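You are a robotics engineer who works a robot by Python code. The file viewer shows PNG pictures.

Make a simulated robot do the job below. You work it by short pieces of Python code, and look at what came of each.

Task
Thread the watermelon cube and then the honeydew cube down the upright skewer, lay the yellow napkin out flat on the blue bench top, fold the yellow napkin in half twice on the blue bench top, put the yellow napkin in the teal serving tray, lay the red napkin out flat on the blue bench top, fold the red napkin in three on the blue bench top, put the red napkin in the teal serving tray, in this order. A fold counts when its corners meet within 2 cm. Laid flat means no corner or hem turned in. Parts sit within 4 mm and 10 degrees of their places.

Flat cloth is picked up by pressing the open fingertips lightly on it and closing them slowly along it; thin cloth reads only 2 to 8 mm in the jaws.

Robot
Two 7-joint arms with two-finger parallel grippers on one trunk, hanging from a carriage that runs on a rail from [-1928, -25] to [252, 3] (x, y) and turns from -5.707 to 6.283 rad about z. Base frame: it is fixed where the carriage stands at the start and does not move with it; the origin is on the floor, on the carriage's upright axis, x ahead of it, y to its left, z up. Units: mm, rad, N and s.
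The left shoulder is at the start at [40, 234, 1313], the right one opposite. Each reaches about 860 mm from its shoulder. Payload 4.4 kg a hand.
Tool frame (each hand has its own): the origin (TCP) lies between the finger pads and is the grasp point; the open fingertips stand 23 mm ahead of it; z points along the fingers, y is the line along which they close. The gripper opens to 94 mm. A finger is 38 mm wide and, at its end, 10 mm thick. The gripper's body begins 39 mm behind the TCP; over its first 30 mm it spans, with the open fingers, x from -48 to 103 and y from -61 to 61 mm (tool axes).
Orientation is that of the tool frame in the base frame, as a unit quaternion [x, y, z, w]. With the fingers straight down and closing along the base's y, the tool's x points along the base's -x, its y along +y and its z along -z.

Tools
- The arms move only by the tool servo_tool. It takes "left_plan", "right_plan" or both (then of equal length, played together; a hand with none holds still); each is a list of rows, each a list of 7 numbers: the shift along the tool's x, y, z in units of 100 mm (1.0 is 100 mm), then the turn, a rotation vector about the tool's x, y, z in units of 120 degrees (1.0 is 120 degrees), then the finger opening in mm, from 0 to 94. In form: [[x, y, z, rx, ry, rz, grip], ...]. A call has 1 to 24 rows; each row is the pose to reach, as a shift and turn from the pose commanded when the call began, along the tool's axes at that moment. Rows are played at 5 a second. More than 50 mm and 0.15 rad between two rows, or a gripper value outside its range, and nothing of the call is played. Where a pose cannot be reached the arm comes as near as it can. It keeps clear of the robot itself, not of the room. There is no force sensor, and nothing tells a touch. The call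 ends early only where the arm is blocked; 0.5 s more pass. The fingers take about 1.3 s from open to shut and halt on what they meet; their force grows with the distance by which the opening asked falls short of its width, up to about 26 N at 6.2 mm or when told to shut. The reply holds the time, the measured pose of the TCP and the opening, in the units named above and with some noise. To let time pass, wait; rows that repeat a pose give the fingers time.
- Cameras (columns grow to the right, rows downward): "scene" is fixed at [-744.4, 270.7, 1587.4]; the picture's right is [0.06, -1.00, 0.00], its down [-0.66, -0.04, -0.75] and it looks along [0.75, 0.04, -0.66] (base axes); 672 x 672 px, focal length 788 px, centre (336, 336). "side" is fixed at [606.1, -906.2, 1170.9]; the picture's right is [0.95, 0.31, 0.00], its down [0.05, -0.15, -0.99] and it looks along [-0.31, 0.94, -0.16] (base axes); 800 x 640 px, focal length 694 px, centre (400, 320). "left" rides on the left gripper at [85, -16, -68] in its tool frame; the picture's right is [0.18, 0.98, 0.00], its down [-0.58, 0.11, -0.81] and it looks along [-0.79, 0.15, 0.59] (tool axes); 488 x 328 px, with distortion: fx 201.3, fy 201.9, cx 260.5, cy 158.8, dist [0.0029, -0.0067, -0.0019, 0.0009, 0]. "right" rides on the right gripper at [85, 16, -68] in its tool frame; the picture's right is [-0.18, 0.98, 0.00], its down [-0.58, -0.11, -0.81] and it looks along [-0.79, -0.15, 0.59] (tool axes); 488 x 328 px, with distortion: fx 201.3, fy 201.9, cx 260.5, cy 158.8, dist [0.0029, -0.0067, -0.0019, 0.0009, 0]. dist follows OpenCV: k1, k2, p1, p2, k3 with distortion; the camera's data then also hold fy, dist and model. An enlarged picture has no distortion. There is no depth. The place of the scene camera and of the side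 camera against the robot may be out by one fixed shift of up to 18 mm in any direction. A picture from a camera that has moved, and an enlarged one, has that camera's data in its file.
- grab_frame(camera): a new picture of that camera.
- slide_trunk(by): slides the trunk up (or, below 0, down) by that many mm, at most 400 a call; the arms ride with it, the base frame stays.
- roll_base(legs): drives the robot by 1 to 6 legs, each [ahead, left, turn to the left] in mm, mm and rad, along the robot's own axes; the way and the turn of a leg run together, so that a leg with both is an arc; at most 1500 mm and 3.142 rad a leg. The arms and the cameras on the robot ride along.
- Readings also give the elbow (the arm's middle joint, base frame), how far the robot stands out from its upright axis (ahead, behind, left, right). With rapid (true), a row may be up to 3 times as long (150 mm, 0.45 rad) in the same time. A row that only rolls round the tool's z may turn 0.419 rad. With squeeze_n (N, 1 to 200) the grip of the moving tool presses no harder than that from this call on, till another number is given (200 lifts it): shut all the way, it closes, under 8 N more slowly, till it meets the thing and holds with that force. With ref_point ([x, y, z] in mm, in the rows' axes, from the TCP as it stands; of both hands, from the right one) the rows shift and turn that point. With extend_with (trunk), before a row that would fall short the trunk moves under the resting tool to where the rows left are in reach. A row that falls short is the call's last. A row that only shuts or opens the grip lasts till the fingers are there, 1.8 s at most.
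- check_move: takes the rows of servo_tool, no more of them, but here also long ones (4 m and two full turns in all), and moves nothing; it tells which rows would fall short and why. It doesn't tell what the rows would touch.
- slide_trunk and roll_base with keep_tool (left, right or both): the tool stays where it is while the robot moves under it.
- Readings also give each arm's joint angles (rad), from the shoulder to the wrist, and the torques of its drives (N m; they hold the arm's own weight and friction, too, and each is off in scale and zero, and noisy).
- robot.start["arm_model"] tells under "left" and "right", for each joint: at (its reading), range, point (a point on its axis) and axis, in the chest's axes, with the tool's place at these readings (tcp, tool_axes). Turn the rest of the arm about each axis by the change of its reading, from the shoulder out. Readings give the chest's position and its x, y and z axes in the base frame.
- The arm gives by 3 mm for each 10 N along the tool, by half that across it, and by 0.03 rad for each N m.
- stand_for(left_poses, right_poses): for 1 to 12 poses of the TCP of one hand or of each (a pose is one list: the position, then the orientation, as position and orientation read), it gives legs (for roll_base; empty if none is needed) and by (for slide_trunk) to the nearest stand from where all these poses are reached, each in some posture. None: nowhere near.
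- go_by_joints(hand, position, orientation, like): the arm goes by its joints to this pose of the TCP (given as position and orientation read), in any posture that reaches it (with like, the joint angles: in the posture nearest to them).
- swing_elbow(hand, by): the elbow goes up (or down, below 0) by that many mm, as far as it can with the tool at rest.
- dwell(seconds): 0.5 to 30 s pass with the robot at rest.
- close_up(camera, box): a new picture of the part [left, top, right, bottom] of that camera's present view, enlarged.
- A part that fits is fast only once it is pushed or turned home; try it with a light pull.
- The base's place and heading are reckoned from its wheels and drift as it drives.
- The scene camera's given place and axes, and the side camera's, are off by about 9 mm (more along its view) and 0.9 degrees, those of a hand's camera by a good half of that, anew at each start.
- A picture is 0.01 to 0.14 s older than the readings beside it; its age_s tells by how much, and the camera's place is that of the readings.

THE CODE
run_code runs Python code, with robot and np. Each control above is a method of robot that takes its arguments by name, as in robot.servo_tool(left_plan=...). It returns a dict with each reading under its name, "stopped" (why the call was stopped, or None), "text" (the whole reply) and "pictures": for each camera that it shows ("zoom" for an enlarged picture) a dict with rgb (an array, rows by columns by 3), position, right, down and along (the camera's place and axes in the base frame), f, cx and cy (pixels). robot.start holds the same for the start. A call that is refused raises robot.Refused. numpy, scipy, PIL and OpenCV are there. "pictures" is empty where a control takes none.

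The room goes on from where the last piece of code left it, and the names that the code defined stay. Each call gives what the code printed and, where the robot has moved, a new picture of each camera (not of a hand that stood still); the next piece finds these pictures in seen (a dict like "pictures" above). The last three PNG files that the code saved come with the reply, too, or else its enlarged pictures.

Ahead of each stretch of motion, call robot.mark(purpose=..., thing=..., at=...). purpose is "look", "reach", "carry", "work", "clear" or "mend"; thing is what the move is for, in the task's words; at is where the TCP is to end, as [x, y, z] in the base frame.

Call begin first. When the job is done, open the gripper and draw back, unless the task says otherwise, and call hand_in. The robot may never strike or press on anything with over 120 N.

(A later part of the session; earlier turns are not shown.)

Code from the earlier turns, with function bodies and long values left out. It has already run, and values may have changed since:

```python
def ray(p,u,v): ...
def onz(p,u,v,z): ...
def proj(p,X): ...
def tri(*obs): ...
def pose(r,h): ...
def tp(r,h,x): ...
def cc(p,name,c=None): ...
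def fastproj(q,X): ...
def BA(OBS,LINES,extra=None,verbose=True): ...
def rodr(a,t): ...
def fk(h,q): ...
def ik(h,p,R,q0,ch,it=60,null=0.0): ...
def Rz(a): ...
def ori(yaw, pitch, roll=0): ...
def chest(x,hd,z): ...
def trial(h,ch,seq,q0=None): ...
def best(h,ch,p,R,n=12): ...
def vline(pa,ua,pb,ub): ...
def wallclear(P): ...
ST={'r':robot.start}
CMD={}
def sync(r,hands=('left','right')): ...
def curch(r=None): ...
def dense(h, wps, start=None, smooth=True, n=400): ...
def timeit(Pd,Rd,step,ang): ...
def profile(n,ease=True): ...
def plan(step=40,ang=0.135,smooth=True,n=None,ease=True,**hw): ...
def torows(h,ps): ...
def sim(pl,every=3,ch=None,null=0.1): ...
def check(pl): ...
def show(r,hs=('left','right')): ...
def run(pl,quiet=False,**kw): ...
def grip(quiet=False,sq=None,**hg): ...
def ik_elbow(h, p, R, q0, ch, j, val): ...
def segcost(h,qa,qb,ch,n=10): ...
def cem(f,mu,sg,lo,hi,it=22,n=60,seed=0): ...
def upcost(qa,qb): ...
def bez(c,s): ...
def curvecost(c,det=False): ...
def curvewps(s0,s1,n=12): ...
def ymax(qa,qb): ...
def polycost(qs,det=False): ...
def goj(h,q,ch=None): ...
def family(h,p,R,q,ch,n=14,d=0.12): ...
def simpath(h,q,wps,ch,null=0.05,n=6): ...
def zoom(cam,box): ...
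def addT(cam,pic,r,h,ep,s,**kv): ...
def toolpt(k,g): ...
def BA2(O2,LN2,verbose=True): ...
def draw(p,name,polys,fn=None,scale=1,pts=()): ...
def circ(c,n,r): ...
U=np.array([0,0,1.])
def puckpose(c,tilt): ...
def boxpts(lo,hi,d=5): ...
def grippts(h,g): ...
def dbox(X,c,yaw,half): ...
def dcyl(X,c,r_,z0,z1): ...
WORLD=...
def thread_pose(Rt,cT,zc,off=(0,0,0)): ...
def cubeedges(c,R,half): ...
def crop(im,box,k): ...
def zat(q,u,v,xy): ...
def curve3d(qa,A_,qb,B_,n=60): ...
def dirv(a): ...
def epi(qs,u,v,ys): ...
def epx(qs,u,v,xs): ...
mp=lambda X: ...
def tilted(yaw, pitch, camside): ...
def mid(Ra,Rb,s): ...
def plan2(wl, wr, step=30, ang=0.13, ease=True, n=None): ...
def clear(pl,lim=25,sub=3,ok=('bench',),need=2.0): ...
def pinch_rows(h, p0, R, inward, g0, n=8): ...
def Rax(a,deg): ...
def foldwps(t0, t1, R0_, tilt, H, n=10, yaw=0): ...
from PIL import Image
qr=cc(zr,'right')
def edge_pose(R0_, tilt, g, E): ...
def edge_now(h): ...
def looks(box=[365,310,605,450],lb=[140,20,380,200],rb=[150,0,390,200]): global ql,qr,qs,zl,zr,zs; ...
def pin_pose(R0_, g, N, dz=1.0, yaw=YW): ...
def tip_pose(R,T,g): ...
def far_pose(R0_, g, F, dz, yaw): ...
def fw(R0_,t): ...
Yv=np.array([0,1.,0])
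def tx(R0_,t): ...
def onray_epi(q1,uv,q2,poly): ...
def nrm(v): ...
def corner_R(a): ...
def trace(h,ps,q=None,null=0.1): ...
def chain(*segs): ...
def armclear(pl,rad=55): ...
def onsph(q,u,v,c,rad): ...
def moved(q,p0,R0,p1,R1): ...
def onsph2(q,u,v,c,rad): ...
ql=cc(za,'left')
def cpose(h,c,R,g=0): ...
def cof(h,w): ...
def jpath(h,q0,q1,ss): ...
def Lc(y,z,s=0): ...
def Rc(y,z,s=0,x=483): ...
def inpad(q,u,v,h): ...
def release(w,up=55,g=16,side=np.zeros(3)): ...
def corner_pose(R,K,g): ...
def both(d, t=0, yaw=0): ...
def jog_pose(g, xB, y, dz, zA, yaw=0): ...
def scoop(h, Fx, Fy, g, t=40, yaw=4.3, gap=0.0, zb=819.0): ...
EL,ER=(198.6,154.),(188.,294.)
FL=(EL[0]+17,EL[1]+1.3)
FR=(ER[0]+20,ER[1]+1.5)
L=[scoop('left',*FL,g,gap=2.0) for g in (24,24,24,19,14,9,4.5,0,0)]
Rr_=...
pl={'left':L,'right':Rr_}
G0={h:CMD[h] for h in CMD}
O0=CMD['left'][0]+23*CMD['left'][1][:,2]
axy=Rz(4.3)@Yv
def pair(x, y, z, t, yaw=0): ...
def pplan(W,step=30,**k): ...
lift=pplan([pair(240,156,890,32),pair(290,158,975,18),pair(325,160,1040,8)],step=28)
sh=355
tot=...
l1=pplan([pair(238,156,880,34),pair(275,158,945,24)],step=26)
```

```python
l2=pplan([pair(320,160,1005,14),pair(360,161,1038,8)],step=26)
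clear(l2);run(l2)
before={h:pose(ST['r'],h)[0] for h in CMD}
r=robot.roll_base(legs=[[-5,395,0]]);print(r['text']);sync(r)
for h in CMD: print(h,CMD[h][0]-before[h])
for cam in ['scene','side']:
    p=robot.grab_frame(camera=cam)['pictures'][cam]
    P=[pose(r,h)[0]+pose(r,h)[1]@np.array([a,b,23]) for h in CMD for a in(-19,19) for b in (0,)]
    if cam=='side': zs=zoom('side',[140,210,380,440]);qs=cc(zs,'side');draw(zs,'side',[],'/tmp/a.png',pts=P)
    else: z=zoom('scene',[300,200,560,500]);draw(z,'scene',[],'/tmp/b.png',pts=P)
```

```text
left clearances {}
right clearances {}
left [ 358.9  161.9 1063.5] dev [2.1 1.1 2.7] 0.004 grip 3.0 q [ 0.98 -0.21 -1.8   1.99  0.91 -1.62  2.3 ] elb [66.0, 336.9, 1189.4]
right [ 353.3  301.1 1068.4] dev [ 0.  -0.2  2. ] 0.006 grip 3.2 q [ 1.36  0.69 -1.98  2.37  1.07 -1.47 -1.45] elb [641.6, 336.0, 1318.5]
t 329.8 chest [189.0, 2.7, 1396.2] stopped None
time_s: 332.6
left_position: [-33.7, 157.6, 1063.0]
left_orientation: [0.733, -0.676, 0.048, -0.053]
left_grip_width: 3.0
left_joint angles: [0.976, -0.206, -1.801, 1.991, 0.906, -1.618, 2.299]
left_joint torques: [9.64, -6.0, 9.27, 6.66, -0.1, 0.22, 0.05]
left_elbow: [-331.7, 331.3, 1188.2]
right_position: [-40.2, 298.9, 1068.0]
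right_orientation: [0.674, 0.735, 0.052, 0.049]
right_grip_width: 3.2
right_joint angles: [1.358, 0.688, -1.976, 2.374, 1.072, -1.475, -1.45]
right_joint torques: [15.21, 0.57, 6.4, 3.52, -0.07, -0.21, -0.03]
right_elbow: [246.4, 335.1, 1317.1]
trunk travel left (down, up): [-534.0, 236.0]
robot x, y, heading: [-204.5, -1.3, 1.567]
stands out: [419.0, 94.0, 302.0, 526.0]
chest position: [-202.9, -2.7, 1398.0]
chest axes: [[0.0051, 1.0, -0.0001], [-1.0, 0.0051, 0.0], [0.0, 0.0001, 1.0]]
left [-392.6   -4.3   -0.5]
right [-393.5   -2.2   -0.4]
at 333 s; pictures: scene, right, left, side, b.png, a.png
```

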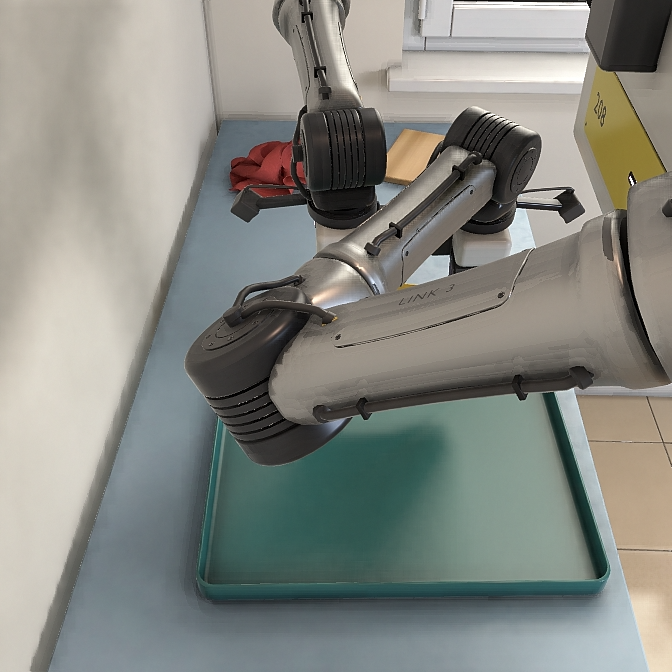

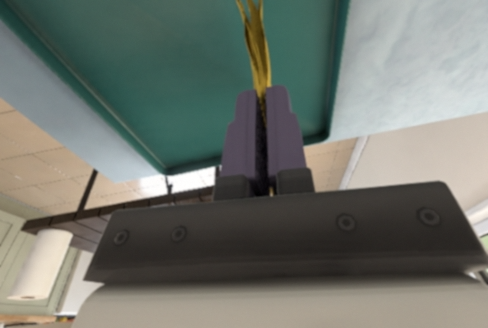

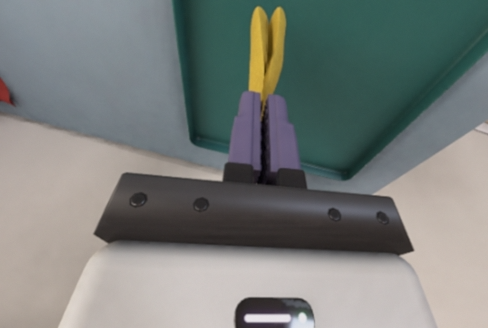

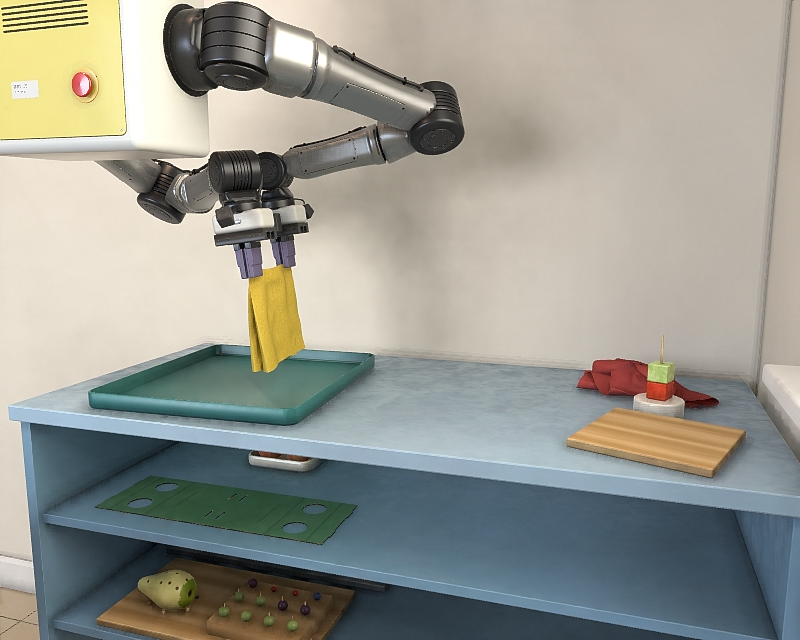

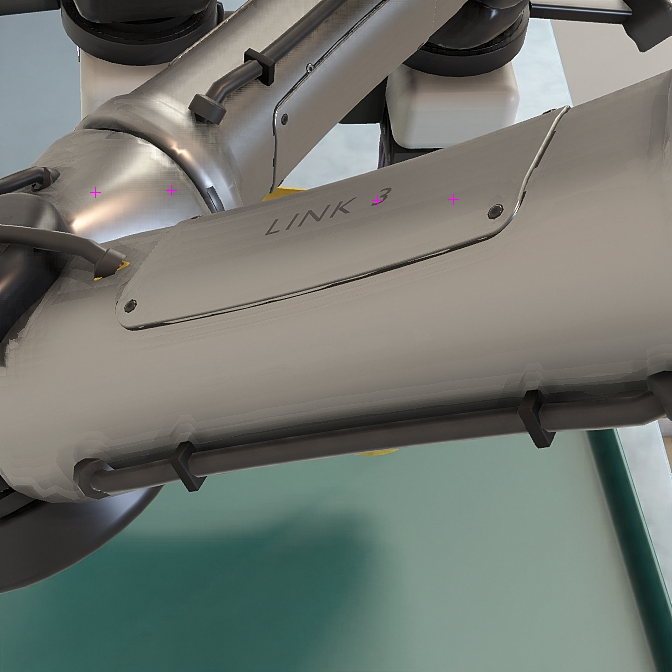

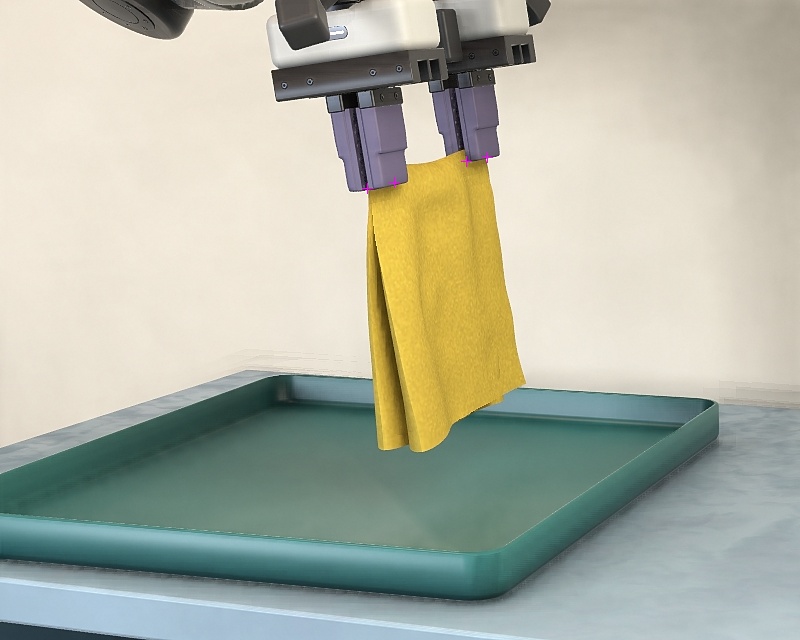

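```python
print([np.round(x) for x in epi(qs,385,450,[140,145])],[np.round(x) for x in epi(qs,526,384,[315,320])])
pl=pplan([pair(-52,156,998,10),pair(-92,154,979,14),pair(-135,152,960,19)],step=20)
clear(pl);armclear(pl)
run(pl)
looks([110,260,330,430],[160,0,400,160],[160,0,400,160])
```

```text
[array([-23., 140., 873.]), array([-26., 145., 871.])] [array([-10., 315., 883.]), array([-12., 320., 882.])]
left clearances {}
right clearances {}
left margin 0.21 err 0.0 dq 0.07 end [ 0.76  0.23 -1.9   2.21  0.47 -1.41  2.15] forearm {}
right margin 0.17 err 0.0 dq 0.07 end [ 1.19  0.25 -2.01  2.02  1.08 -1.61 -1.29] forearm {}
left [-143.5  151.8  983.1] dev [-1.   0.4  1.4] 0.005 grip 3.0 q [ 0.9   0.17 -2.02  2.21  0.5  -1.34  2.3 ] elb [-473.8, 322.3, 1152.5]
right [-146.5  290.9  987.1] dev [ 0.7 -1.  -1.5] 0.003 grip 3.2 q [ 1.18  0.25 -2.    2.02  1.07 -1.62 -1.29] elb [100.0, 372.5, 1242.0]
t 338.8 chest [-203.2, -2.7, 1398.2] stopped None
at 339 s; pictures: scene, right, left, side, a.png, b.png, c.png
```

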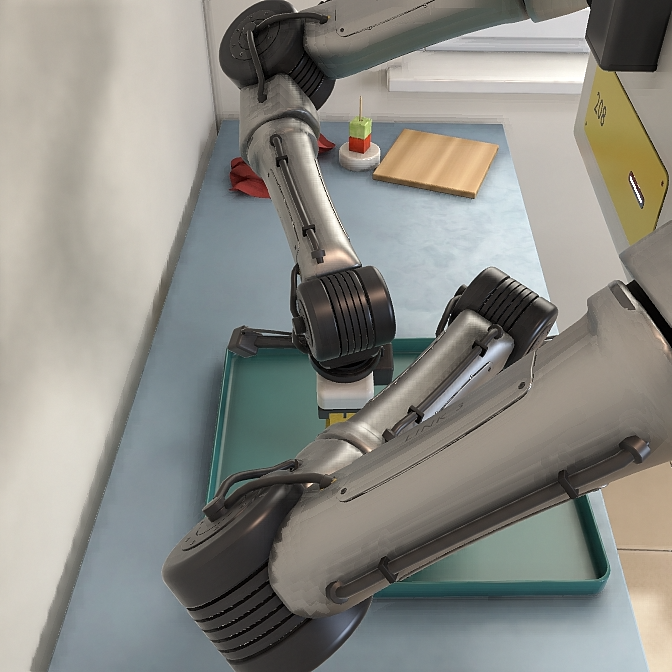

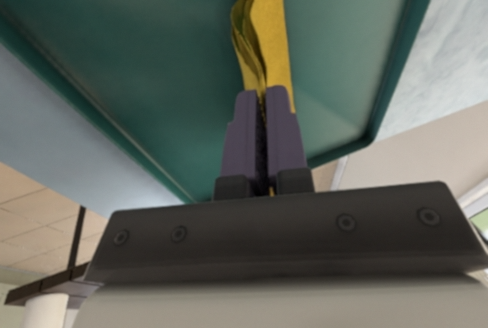

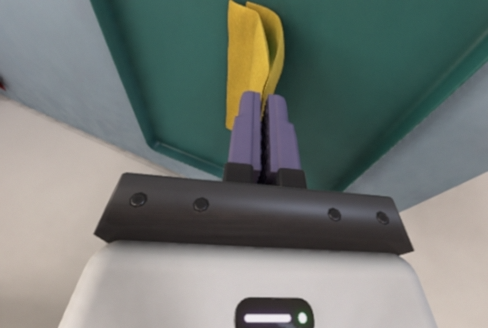

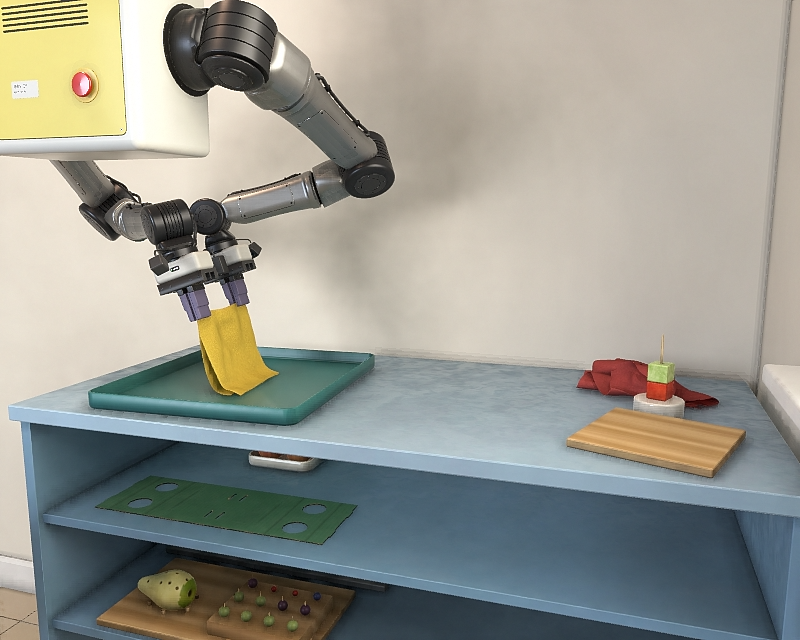

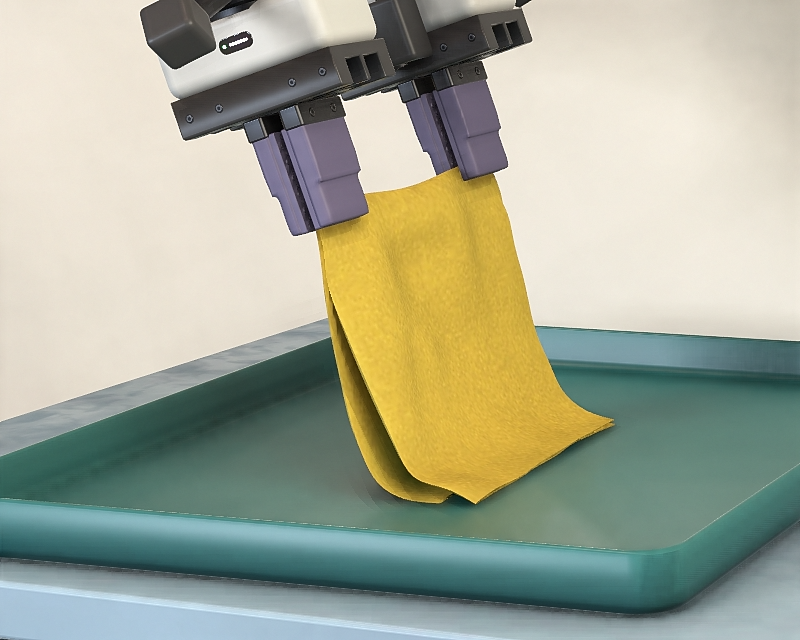

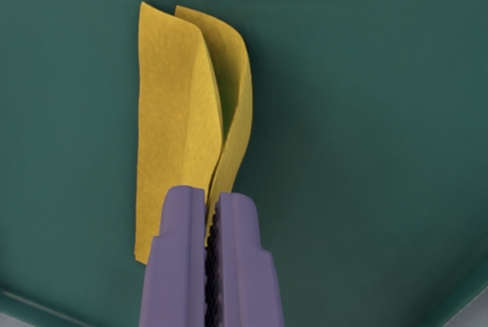

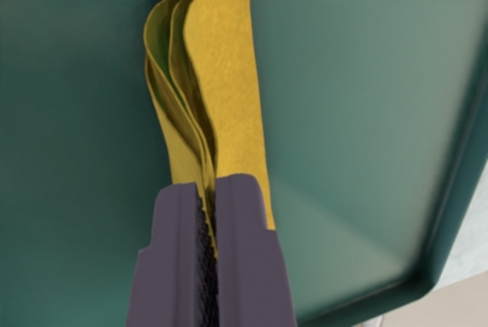

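```python
print('top near',tri((qs,476,504),(ql,141,2)),'bottom near',tri((qs,441,503),(ql,177,6)),'far',tri((qs,614,424),(ql,135,260)))
W=[pair(-190,149,912,28),pair(-228,147,862,35),pair(-252,145.5,839,38)]
pl=pplan(W,step=24)
def rel2(w,g=14,up=48):
    p,R,_=w;z=R[:,2]
    return [(p,R,8),(p+U*1.5,R,g),(p-9*z+U*2,R,g+3),(p-24*z+U*5,R,g+7),(p-up*z+U*16,R,g+12)]
tot=chain(lambda:pl,lambda:{'left':rel2(W[-1][0]),'right':rel2(W[-1][1])})
clear(tot);armclear(tot)
```

```text
top near (array([-52.1, 142.5, 826.3]), array([1.5, 1.5])) bottom near (array([-70.1, 138.4, 825.8]), array([0.9, 0.9])) far (array([-71.5, 320. , 826.2]), array([2.9, 2.9]))
left clearances {'tray': (-3.2, 12), 'bench': (11.0, 11)}
right clearances {'tray': (2.1, 11), 'bench': (19.4, 11)}
Traceback (most recent call last):
  File "code209", line 8, in <module>
    clear(tot);armclear(tot)
    ~~~~~^^^^^
  File "code83", line 15, in clear
    if bad: raise RuntimeError('too close; nothing moved')
            ^^^^^^^^^^^^^^^^^^^^^^^^^^^^^^^^^^^^^^^^^^^^^^
RuntimeError: too close; nothing moved
at 339 s; pictures: none, as the robot has not moved
```

```python
for (x,z,t) in [(-252,839,38),(-248,841,34),(-245,842,32),(-240,842,35),(-240,842,30)]:
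    w=pair(x,146,z,t)
    out=[]
    for h,ww in zip(('left','right'),w):
        best=(99,)
        for p,R,g in rel2(ww):
            X=grippts(h,g)@R.T+p;d=WORLD['tray'](X);i=d.argmin()
            if d[i]<best[0]: best=(round(d[i],1),np.round(X[i]))
        out.append(best)
    print(x,z,t,out)
```

```text
-252 839 38 [(np.float64(-2.8), array([-282.,  163.,  845.])), (np.float64(2.1), array([-286.,  265.,  853.]))]
-248 841 34 [(np.float64(1.6), array([-278.,  163.,  849.])), (np.float64(5.9), array([-282.,  265.,  857.]))]
-245 842 32 [(np.float64(4.2), array([-275.,  163.,  855.])), (np.float64(8.1), array([-281.,  303.,  859.]))]
-240 842 35 [(np.float64(5.2), array([-276.,  162.,  856.])), (np.float64(11.2), array([-277.,  265.,  862.]))]
-240 842 30 [(np.float64(7.2), array([-272.,  163.,  857.])), (np.float64(13.1), array([-276.,  303.,  864.]))]
at 339 s; pictures: none, as the robot has not moved
```

```python
W=[pair(-186,149,912,26),pair(-220,147,864,31),pair(-241,146,840,32)]
pl=pplan(W,step=24)
tot=chain(lambda:pl,lambda:{'left':rel2(W[-1][0]),'right':rel2(W[-1][1])})
clear(tot);armclear(tot)
run(pl)
looks([90,310,290,430],[60,0,360,200],[160,0,460,200])
```

```text
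left clearances {'tray': (4.8, 12), 'bench': (13.5, 11)}
right clearances {'tray': (10.1, 12), 'bench': (21.5, 11)}
left margin 0.28 err 0.0 dq 0.11 end [ 0.47  0.78 -1.79  2.23  0.18 -0.85  1.82] forearm {}
right margin 0.2 err 0.0 dq 0.11 end [ 0.95 -0.2  -1.97  1.4   1.08 -1.81 -1.41] forearm {}
left [-251.9  144.1  858.7] dev [ 1.3 -1.  -0.8] 0.004 grip 3.0 q [ 0.73  0.56 -2.18  2.03 -0.02 -0.75  2.27] elb [-611.2, 247.7, 1139.9]
right [-260.3  287.   867.1] dev [-0.7  1.6 -0.4] 0.006 grip 3.2 q [ 0.93 -0.19 -2.1   1.3   1.08 -1.65 -1.43] elb [-66.5, 316.2, 1166.0]
t 343.6 chest [-203.2, -2.6, 1398.0] stopped None
at 344 s; pictures: scene, right, left, side, a.png, b.png, c.png
```

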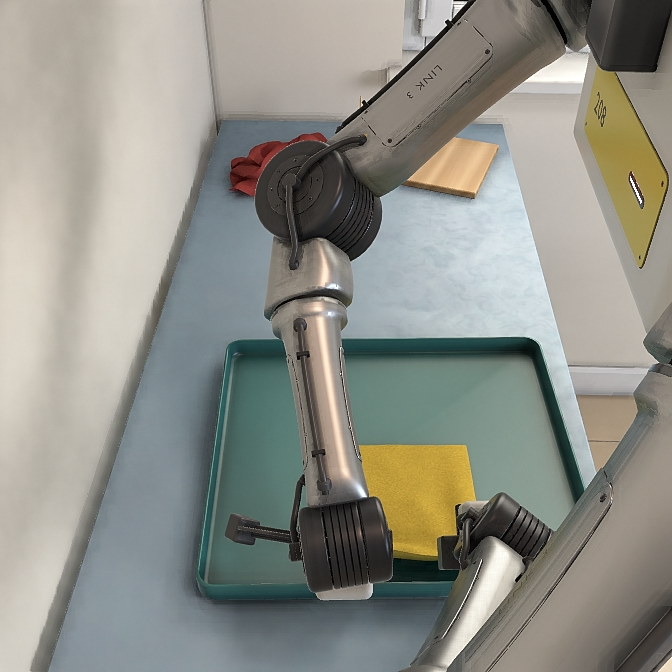

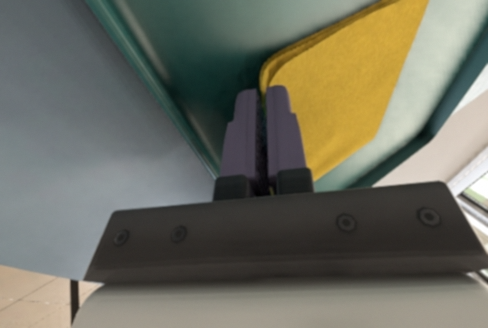

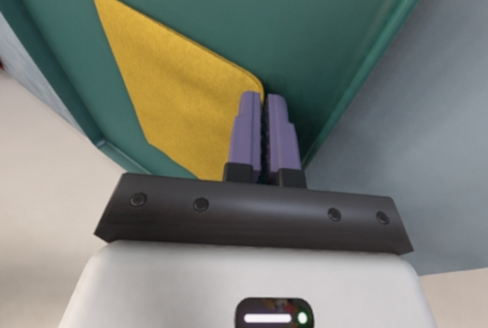

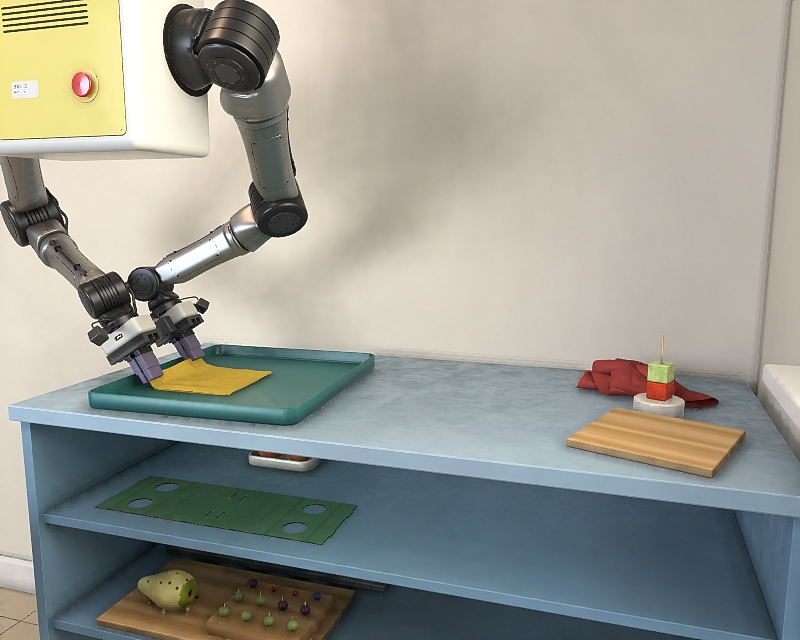

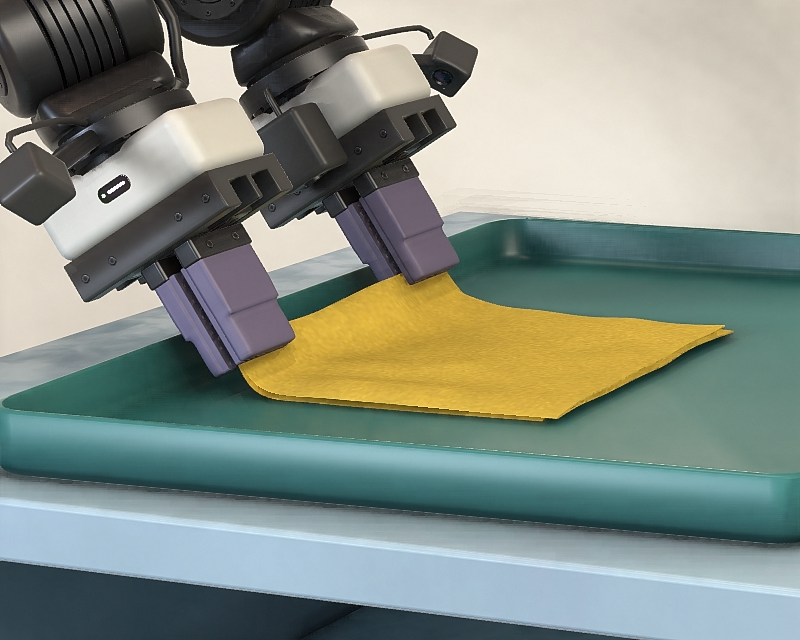

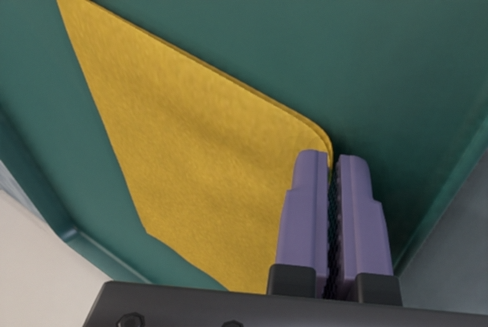

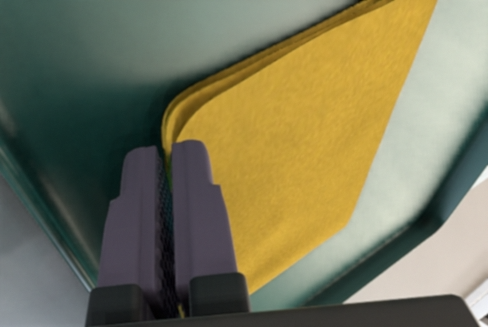

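```python
wl,wr=W[-1]
pl=chain(lambda:{'left':rel2(wl),'right':rel2(wr)},
   lambda:plan(step=36,left=[([-268,138,975],Rz(4)@Rax(Yv,-16)@ori(-90,90),40),([-255,135,1030],ori(-86,90),40)],
        right=[([-255,300,985],Rz(4)@Rax(Yv,-16)@ori(90,90),40),([-130,340,1010],ori(85,90),40)]))
clear(pl);armclear(pl)
robot.mark(purpose='clear',thing='yellow napkin',at=[-255,135,1030])
run(pl)
looks([110,320,310,430],[0,0,300,200],[200,0,440,160])
```

```text
left clearances {'bench': (13.5, 2), 'tray': (4.8, 3)}
right clearances {'bench': (21.5, 2), 'tray': (10.1, 3)}
left margin 0.04 err 0.0 dq 0.17 end [ 0.71  0.38 -1.81  2.48  0.64 -1.87  2.13] forearm {}
right margin 0.2 err 0.0 dq 0.16 end [ 1.15  0.5  -1.83  2.08  1.02 -1.37 -1.38] forearm {}
left [-254.6  134.9 1031.1] dev [ 0.4 -0.1  1.1] 0.003 grip 39.9 q [ 0.98  0.27 -2.04  2.48  0.75 -1.68  2.38] elb [-510.3, 340.6, 1179.6]
right [-128.8  339.  1010.1] dev [ 1.2 -1.   0.1] 0.003 grip 40.0 q [ 1.17  0.5  -1.84  2.08  1.02 -1.36 -1.38] elb [186.5, 347.5, 1254.7]
t 347.3 chest [-203.6, -3.3, 1396.9] stopped None
at 347 s; pictures: scene, right, left, side, a.png, b.png, c.png
```

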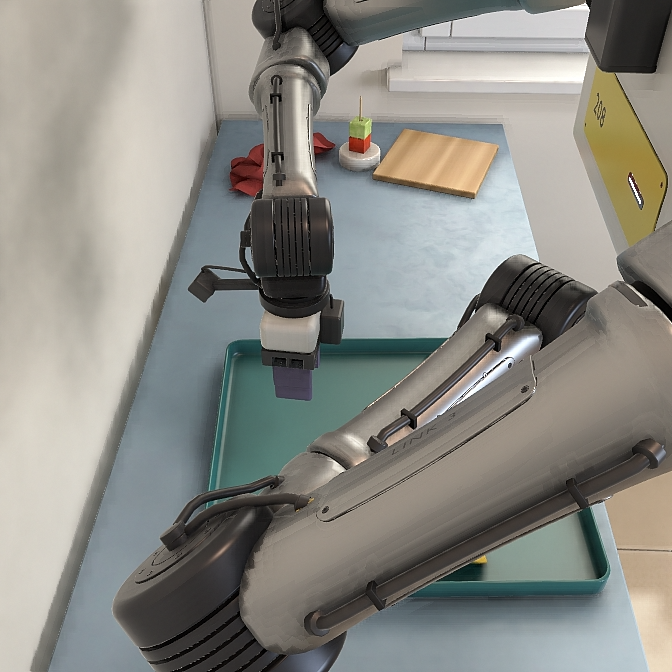

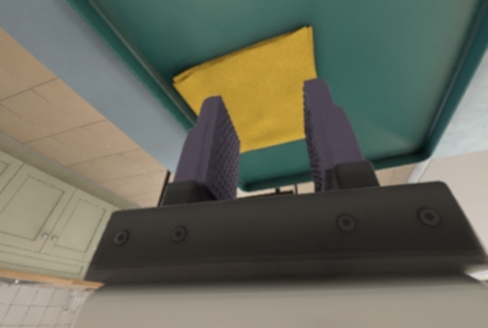

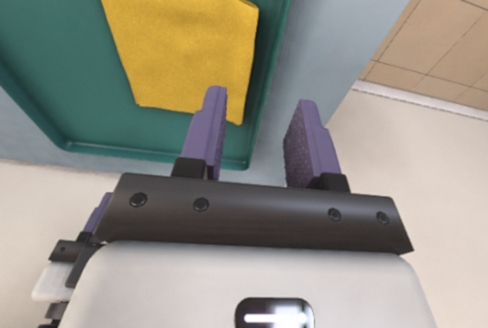

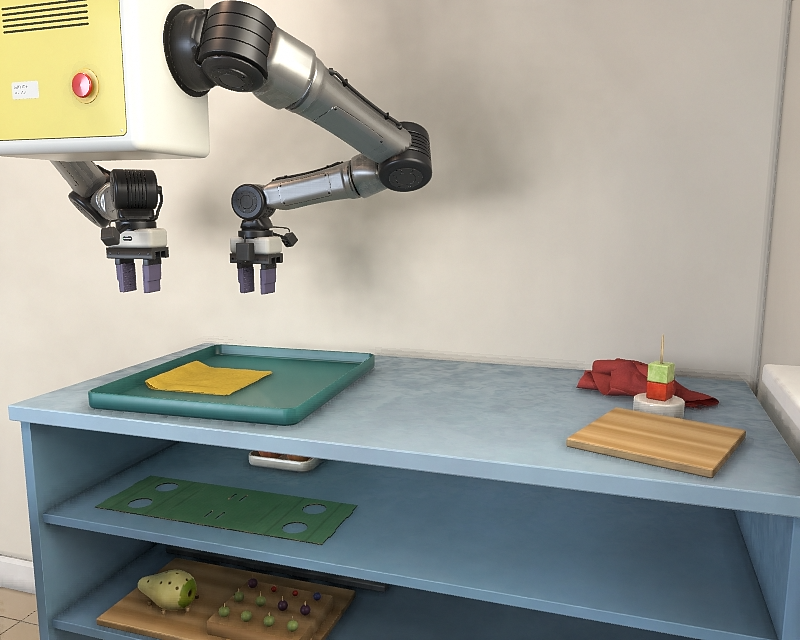

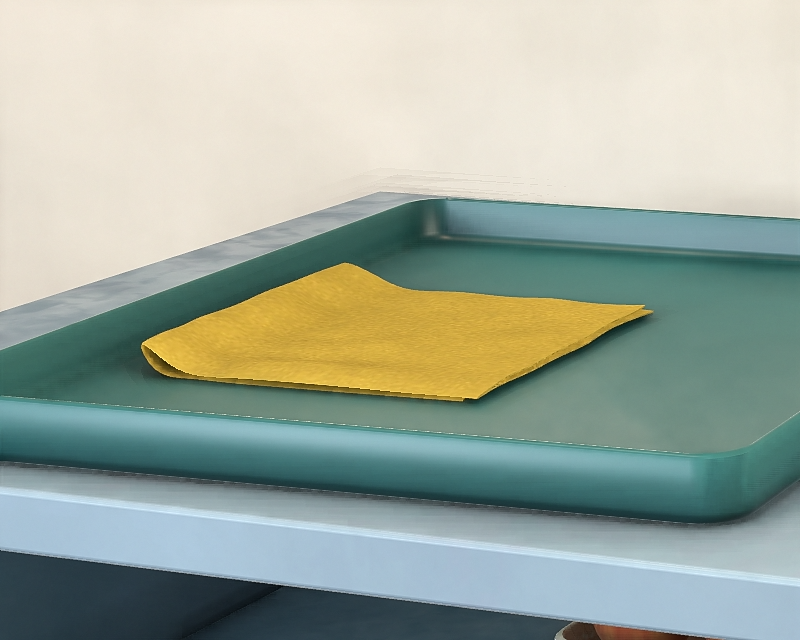

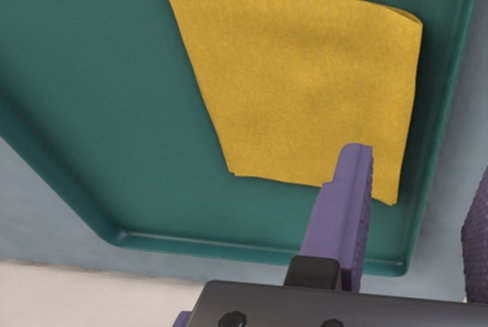

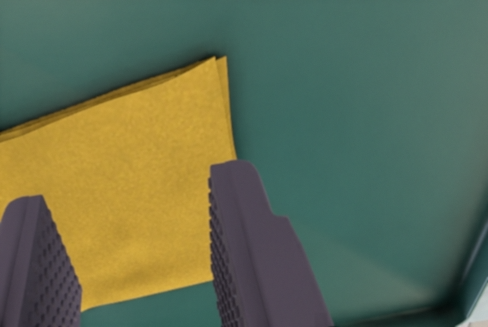

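```python
z2=zoom('right',[285,15,330,45]);Image.fromarray(z2['rgb']).save('/tmp/a.png');q2=cc(z2,'right')
print(tri((qs,645,305),(qr,214,56)),tri((qs,654,312),(qr,226,56)))
z3=zoom('side',[565,335,725,425]);Image.fromarray(z3['rgb']).save('/tmp/b.png');q3=cc(z3,'side')
z4=zoom('scene',[220,110,345,210]);Image.fromarray(z4['rgb']).save('/tmp/c.png');q4=cc(z4,'scene')
import glob;print(glob.glob('/tmp/*.png'))
```

```text
(array([-88.1, 313.5, 829.1]), array([0.5, 0.5])) (array([-81.5, 310.7, 826.6]), array([0.6, 0.6]))
['/tmp/cur_right.png', '/tmp/a.png', '/tmp/c.png', '/tmp/scene.png', '/tmp/cur_side.png', '/tmp/cur_left.png', '/tmp/side.png', '/tmp/b.png', '/tmp/cur_scene.png']
at 347 s; pictures: a.png, b.png, c.png
```

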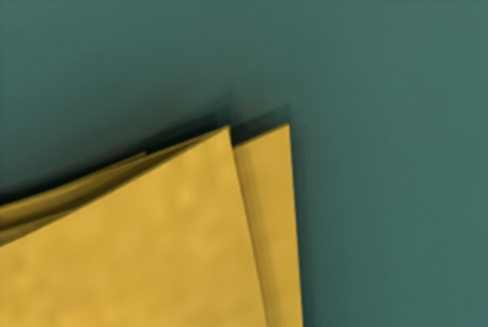

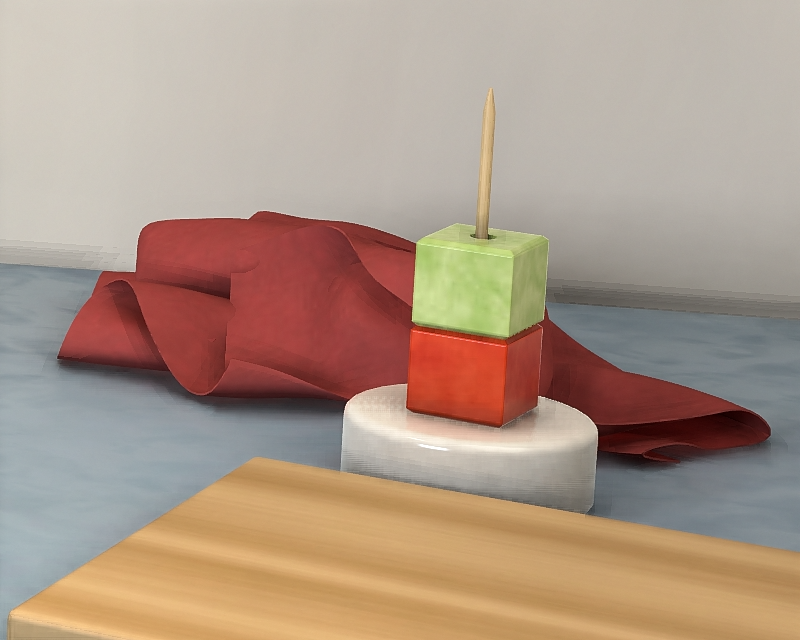

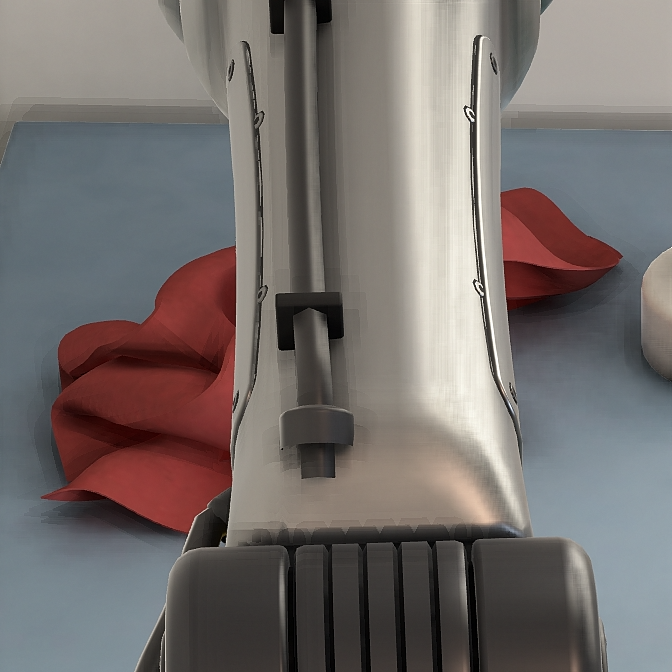

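```python
A=onz(q2,229,127,828.5);B=onz(q2,289,125,826.7);C_=onz(q2,146,152,824.5);print(A,B,C_,np.linalg.norm(B-C_),np.linalg.norm(A-C_),np.linalg.norm(A-B))
z2=zoom('right',[280,18,320,45]);im=z2['rgb'].astype(float);im=(255*(im/255)**0.6).astype(np.uint8);Image.fromarray(im).resize((976,656),Image.BICUBIC).save('/tmp/a.png');q2=cc(z2,'right')
z3=zoom('side',[250,362,282,386]);Image.fromarray(z3['rgb']).save('/tmp/b.png');q3=cc(z3,'side')
z4=zoom('left',[130,90,170,117]);Image.fromarray(z4['rgb']).save('/tmp/c.png');q4=cc(z4,'left')
```

```text
[-88.2 312.5 828.5] [-82.1 310.3 826.7] [-96.2 310.9 824.5] 14.308543051311503 9.153327714513807 6.698250379383406
at 347 s; pictures: a.png, b.png, c.png
```

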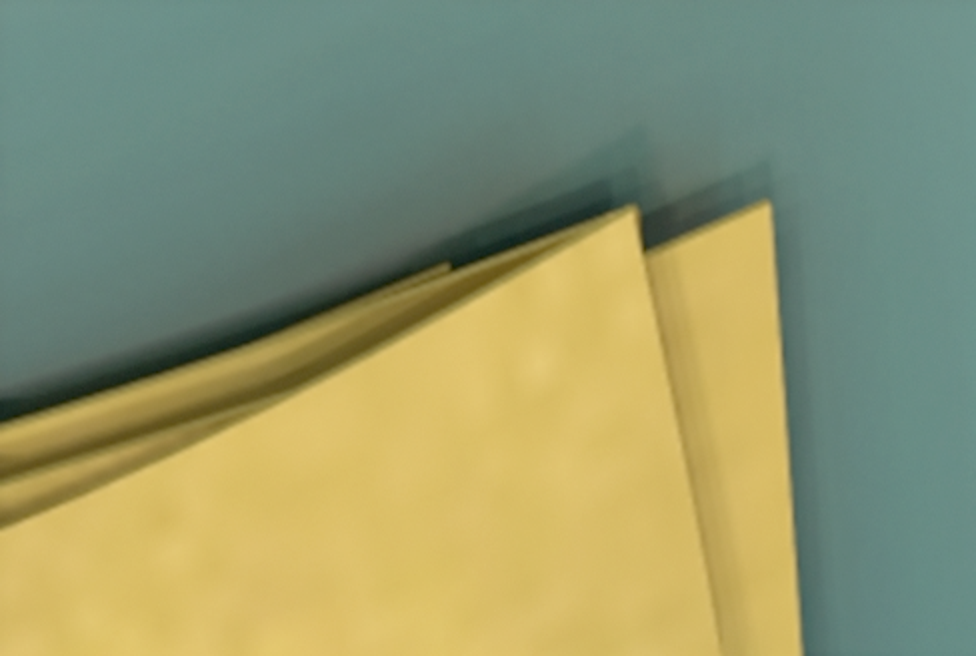

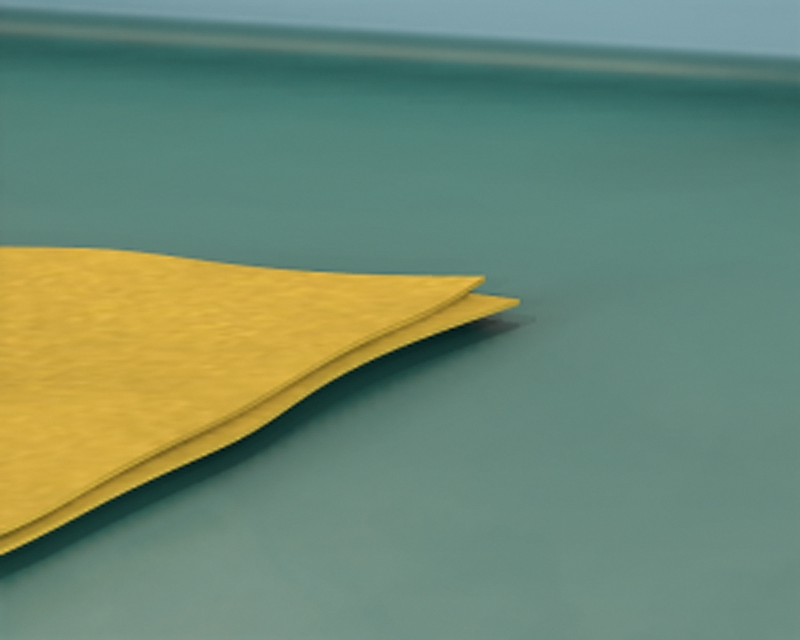

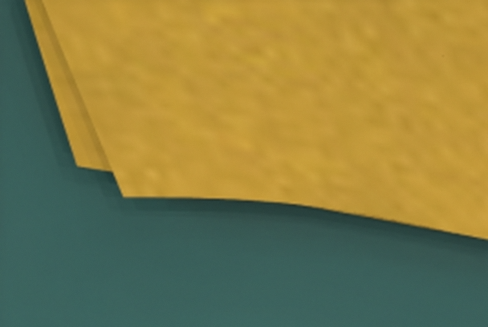

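```python
print(list(WORLD))
robot.mark(purpose='reach',thing='red napkin',at=[514,529,850])
r=robot.roll_base(legs=[[4,-447,0]]);print(r['text']);sync(r)
P=[pose(r,h)[0]+pose(r,h)[1]@np.array([a,b*r[h+'_grip_width']/2,23]) for h in CMD for a in(-19,19) for b in (-1,1)]
zs=zoom('side',[340,220,540,340]);qs=cc(zs,'side');draw(zs,'side',[],'/tmp/a.png',pts=P)
z=zoom('scene',[220,100,520,300]);draw(z,'scene',[],'/tmp/b.png',pts=P)
```

```text
['bench', 'wallx', 'wally', 'sill', 'skewer', 'puck', 'board', 'red', 'green', 'tray']
time_s: 350.3
left_position: [191.1, 140.7, 1030.7]
left_orientation: [0.731, -0.683, -0.001, 0.001]
left_grip_width: 39.9
left_joint angles: [0.983, 0.272, -2.039, 2.478, 0.747, -1.681, 2.375]
left_joint torques: [8.87, -2.61, 6.99, 8.29, 0.03, 0.0, 0.02]
left_elbow: [-61.2, 343.4, 1178.6]
right_position: [314.3, 345.3, 1009.6]
right_orientation: [0.738, 0.675, 0.001, -0.001]
right_grip_width: 40.0
right_joint angles: [1.168, 0.503, -1.841, 2.082, 1.021, -1.367, -1.374]
right_joint torques: [16.64, 1.17, 7.32, 3.41, 0.01, -0.01, -0.08]
right_elbow: [630.6, 356.2, 1252.7]
trunk travel left (down, up): [-534.0, 236.0]
robot x, y, heading: [243.1, 1.6, 1.563]
stands out: [457.0, 94.0, 391.0, 459.0]
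chest position: [240.9, 2.8, 1396.4]
chest axes: [[0.0084, 1.0, 0.0002], [-1.0, 0.0084, -0.0002], [-0.0002, -0.0002, 1.0]]
at 350 s; pictures: scene, right, left, side, a.png, b.png
```

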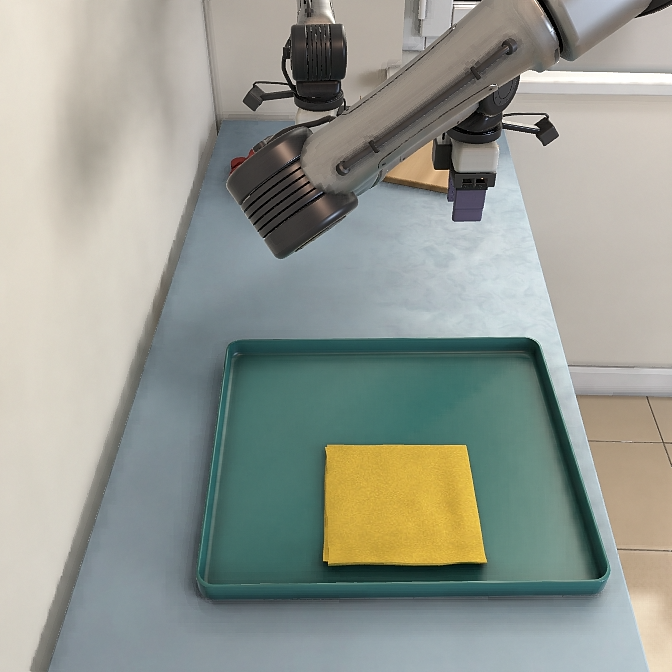

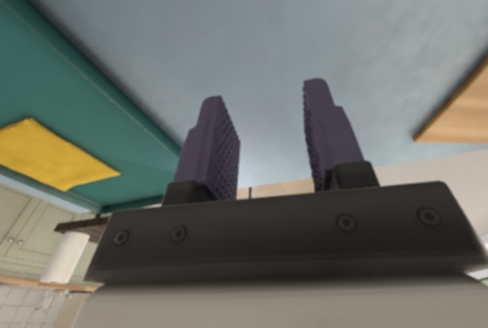

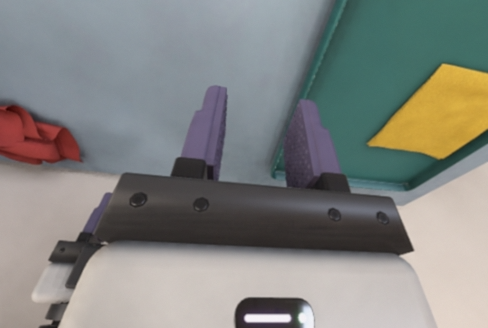

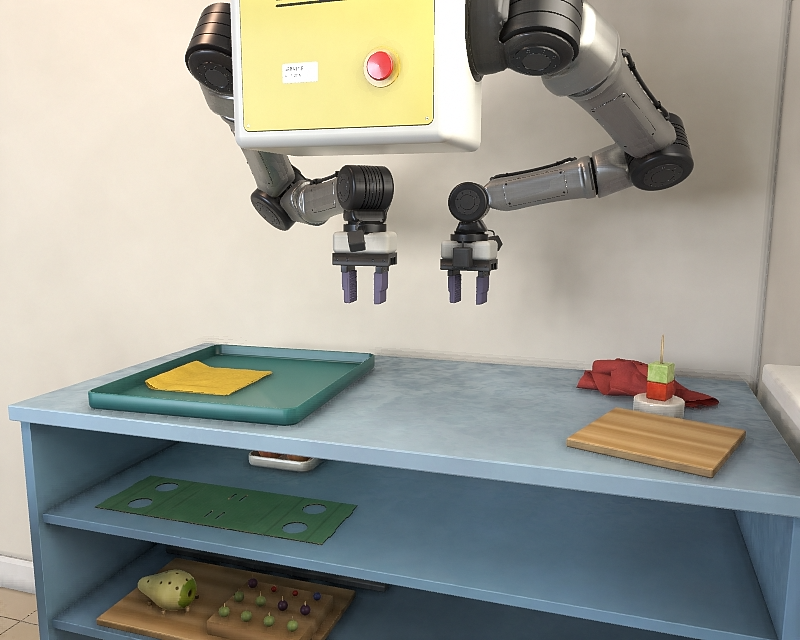

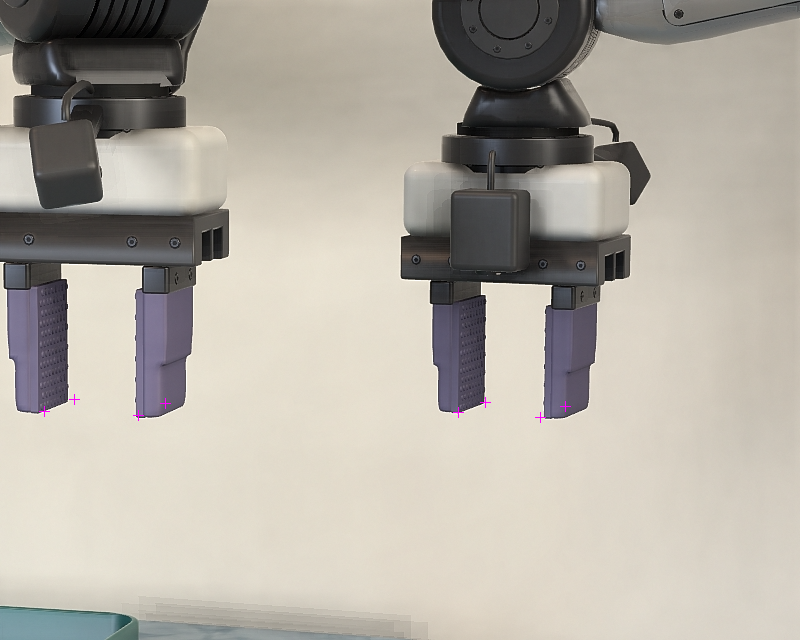

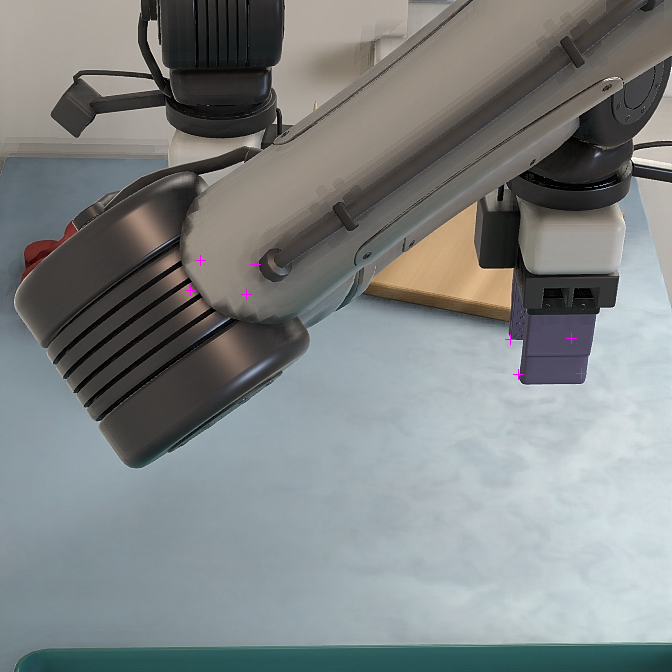

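```python
def gam(z,fn,g=0.65,s=1):
    im=(255*(z['rgb']/255.)**g).astype(np.uint8);im=Image.fromarray(im)
    if s!=1: im=im.resize((im.width*s,im.height*s),Image.BICUBIC)
    im.save(fn)
zl=zoom('left',[0,90,105,180]);ql=cc(zl,'left');gam(zl,'/tmp/a.png',s=2)
zs=zoom('side',[570,345,660,415]);qs=cc(zs,'side');gam(zs,'/tmp/b.png')
zs2=zoom('side',[660,370,730,425]);qs2=cc(zs2,'side');gam(zs2,'/tmp/c.png')
print([j['range'] for j in robot.start['arm_model']['right']['joints']] if 'joints' in robot.start['arm_model']['right'] else robot.start['arm_model']['right'])
print([j['range'] for j in robot.start['arm_model']['left']['joints']] if 'joints' in robot.start['arm_model']['left'] else '')
```

```text
{'at': [1.71583, 0.82327, -1.70972, 1.24966, -1.46922, 1.5708, -2.72132], 'range': [[-1.15192, 2.96706], [-0.40143, 2.56563], [-2.56563, 2.56563], [0.03491, 2.51327], [-2.86234, 2.86234], [-2.00713, 2.00713], [-3.00197, 3.00197]], 'point': [[40.0, -161.4, 0.0], [40.0, -234.3, 0.0], [115.6, -316.7, 11.1], [315.0, -487.9, 35.8], [422.8, -473.9, 39.1], [624.9, -383.7, 39.3], [625.0, -383.8, -15.7]], 'axis': [[0.0, -1.0, 0.0], [0.1446, 0.0, -0.9895], [0.6727, -0.7334, 0.0983], [-0.0428, 0.0941, 0.9946], [0.9132, 0.4074, 0.0007], [-0.4074, 0.9132, -0.0019], [0.0015, -0.0015, -1.0]], 'slides': [False, False, False, False, False, False, False], 'tcp': [625.2, -384.0, -122.7], 'tool_axes': [[-1.0, 0.0006, -0.0015], [0.0006, 1.0, -0.0015], [0.0015, -0.0015, -1.0]]}
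at 350 s; pictures: a.png, b.png, c.png
```

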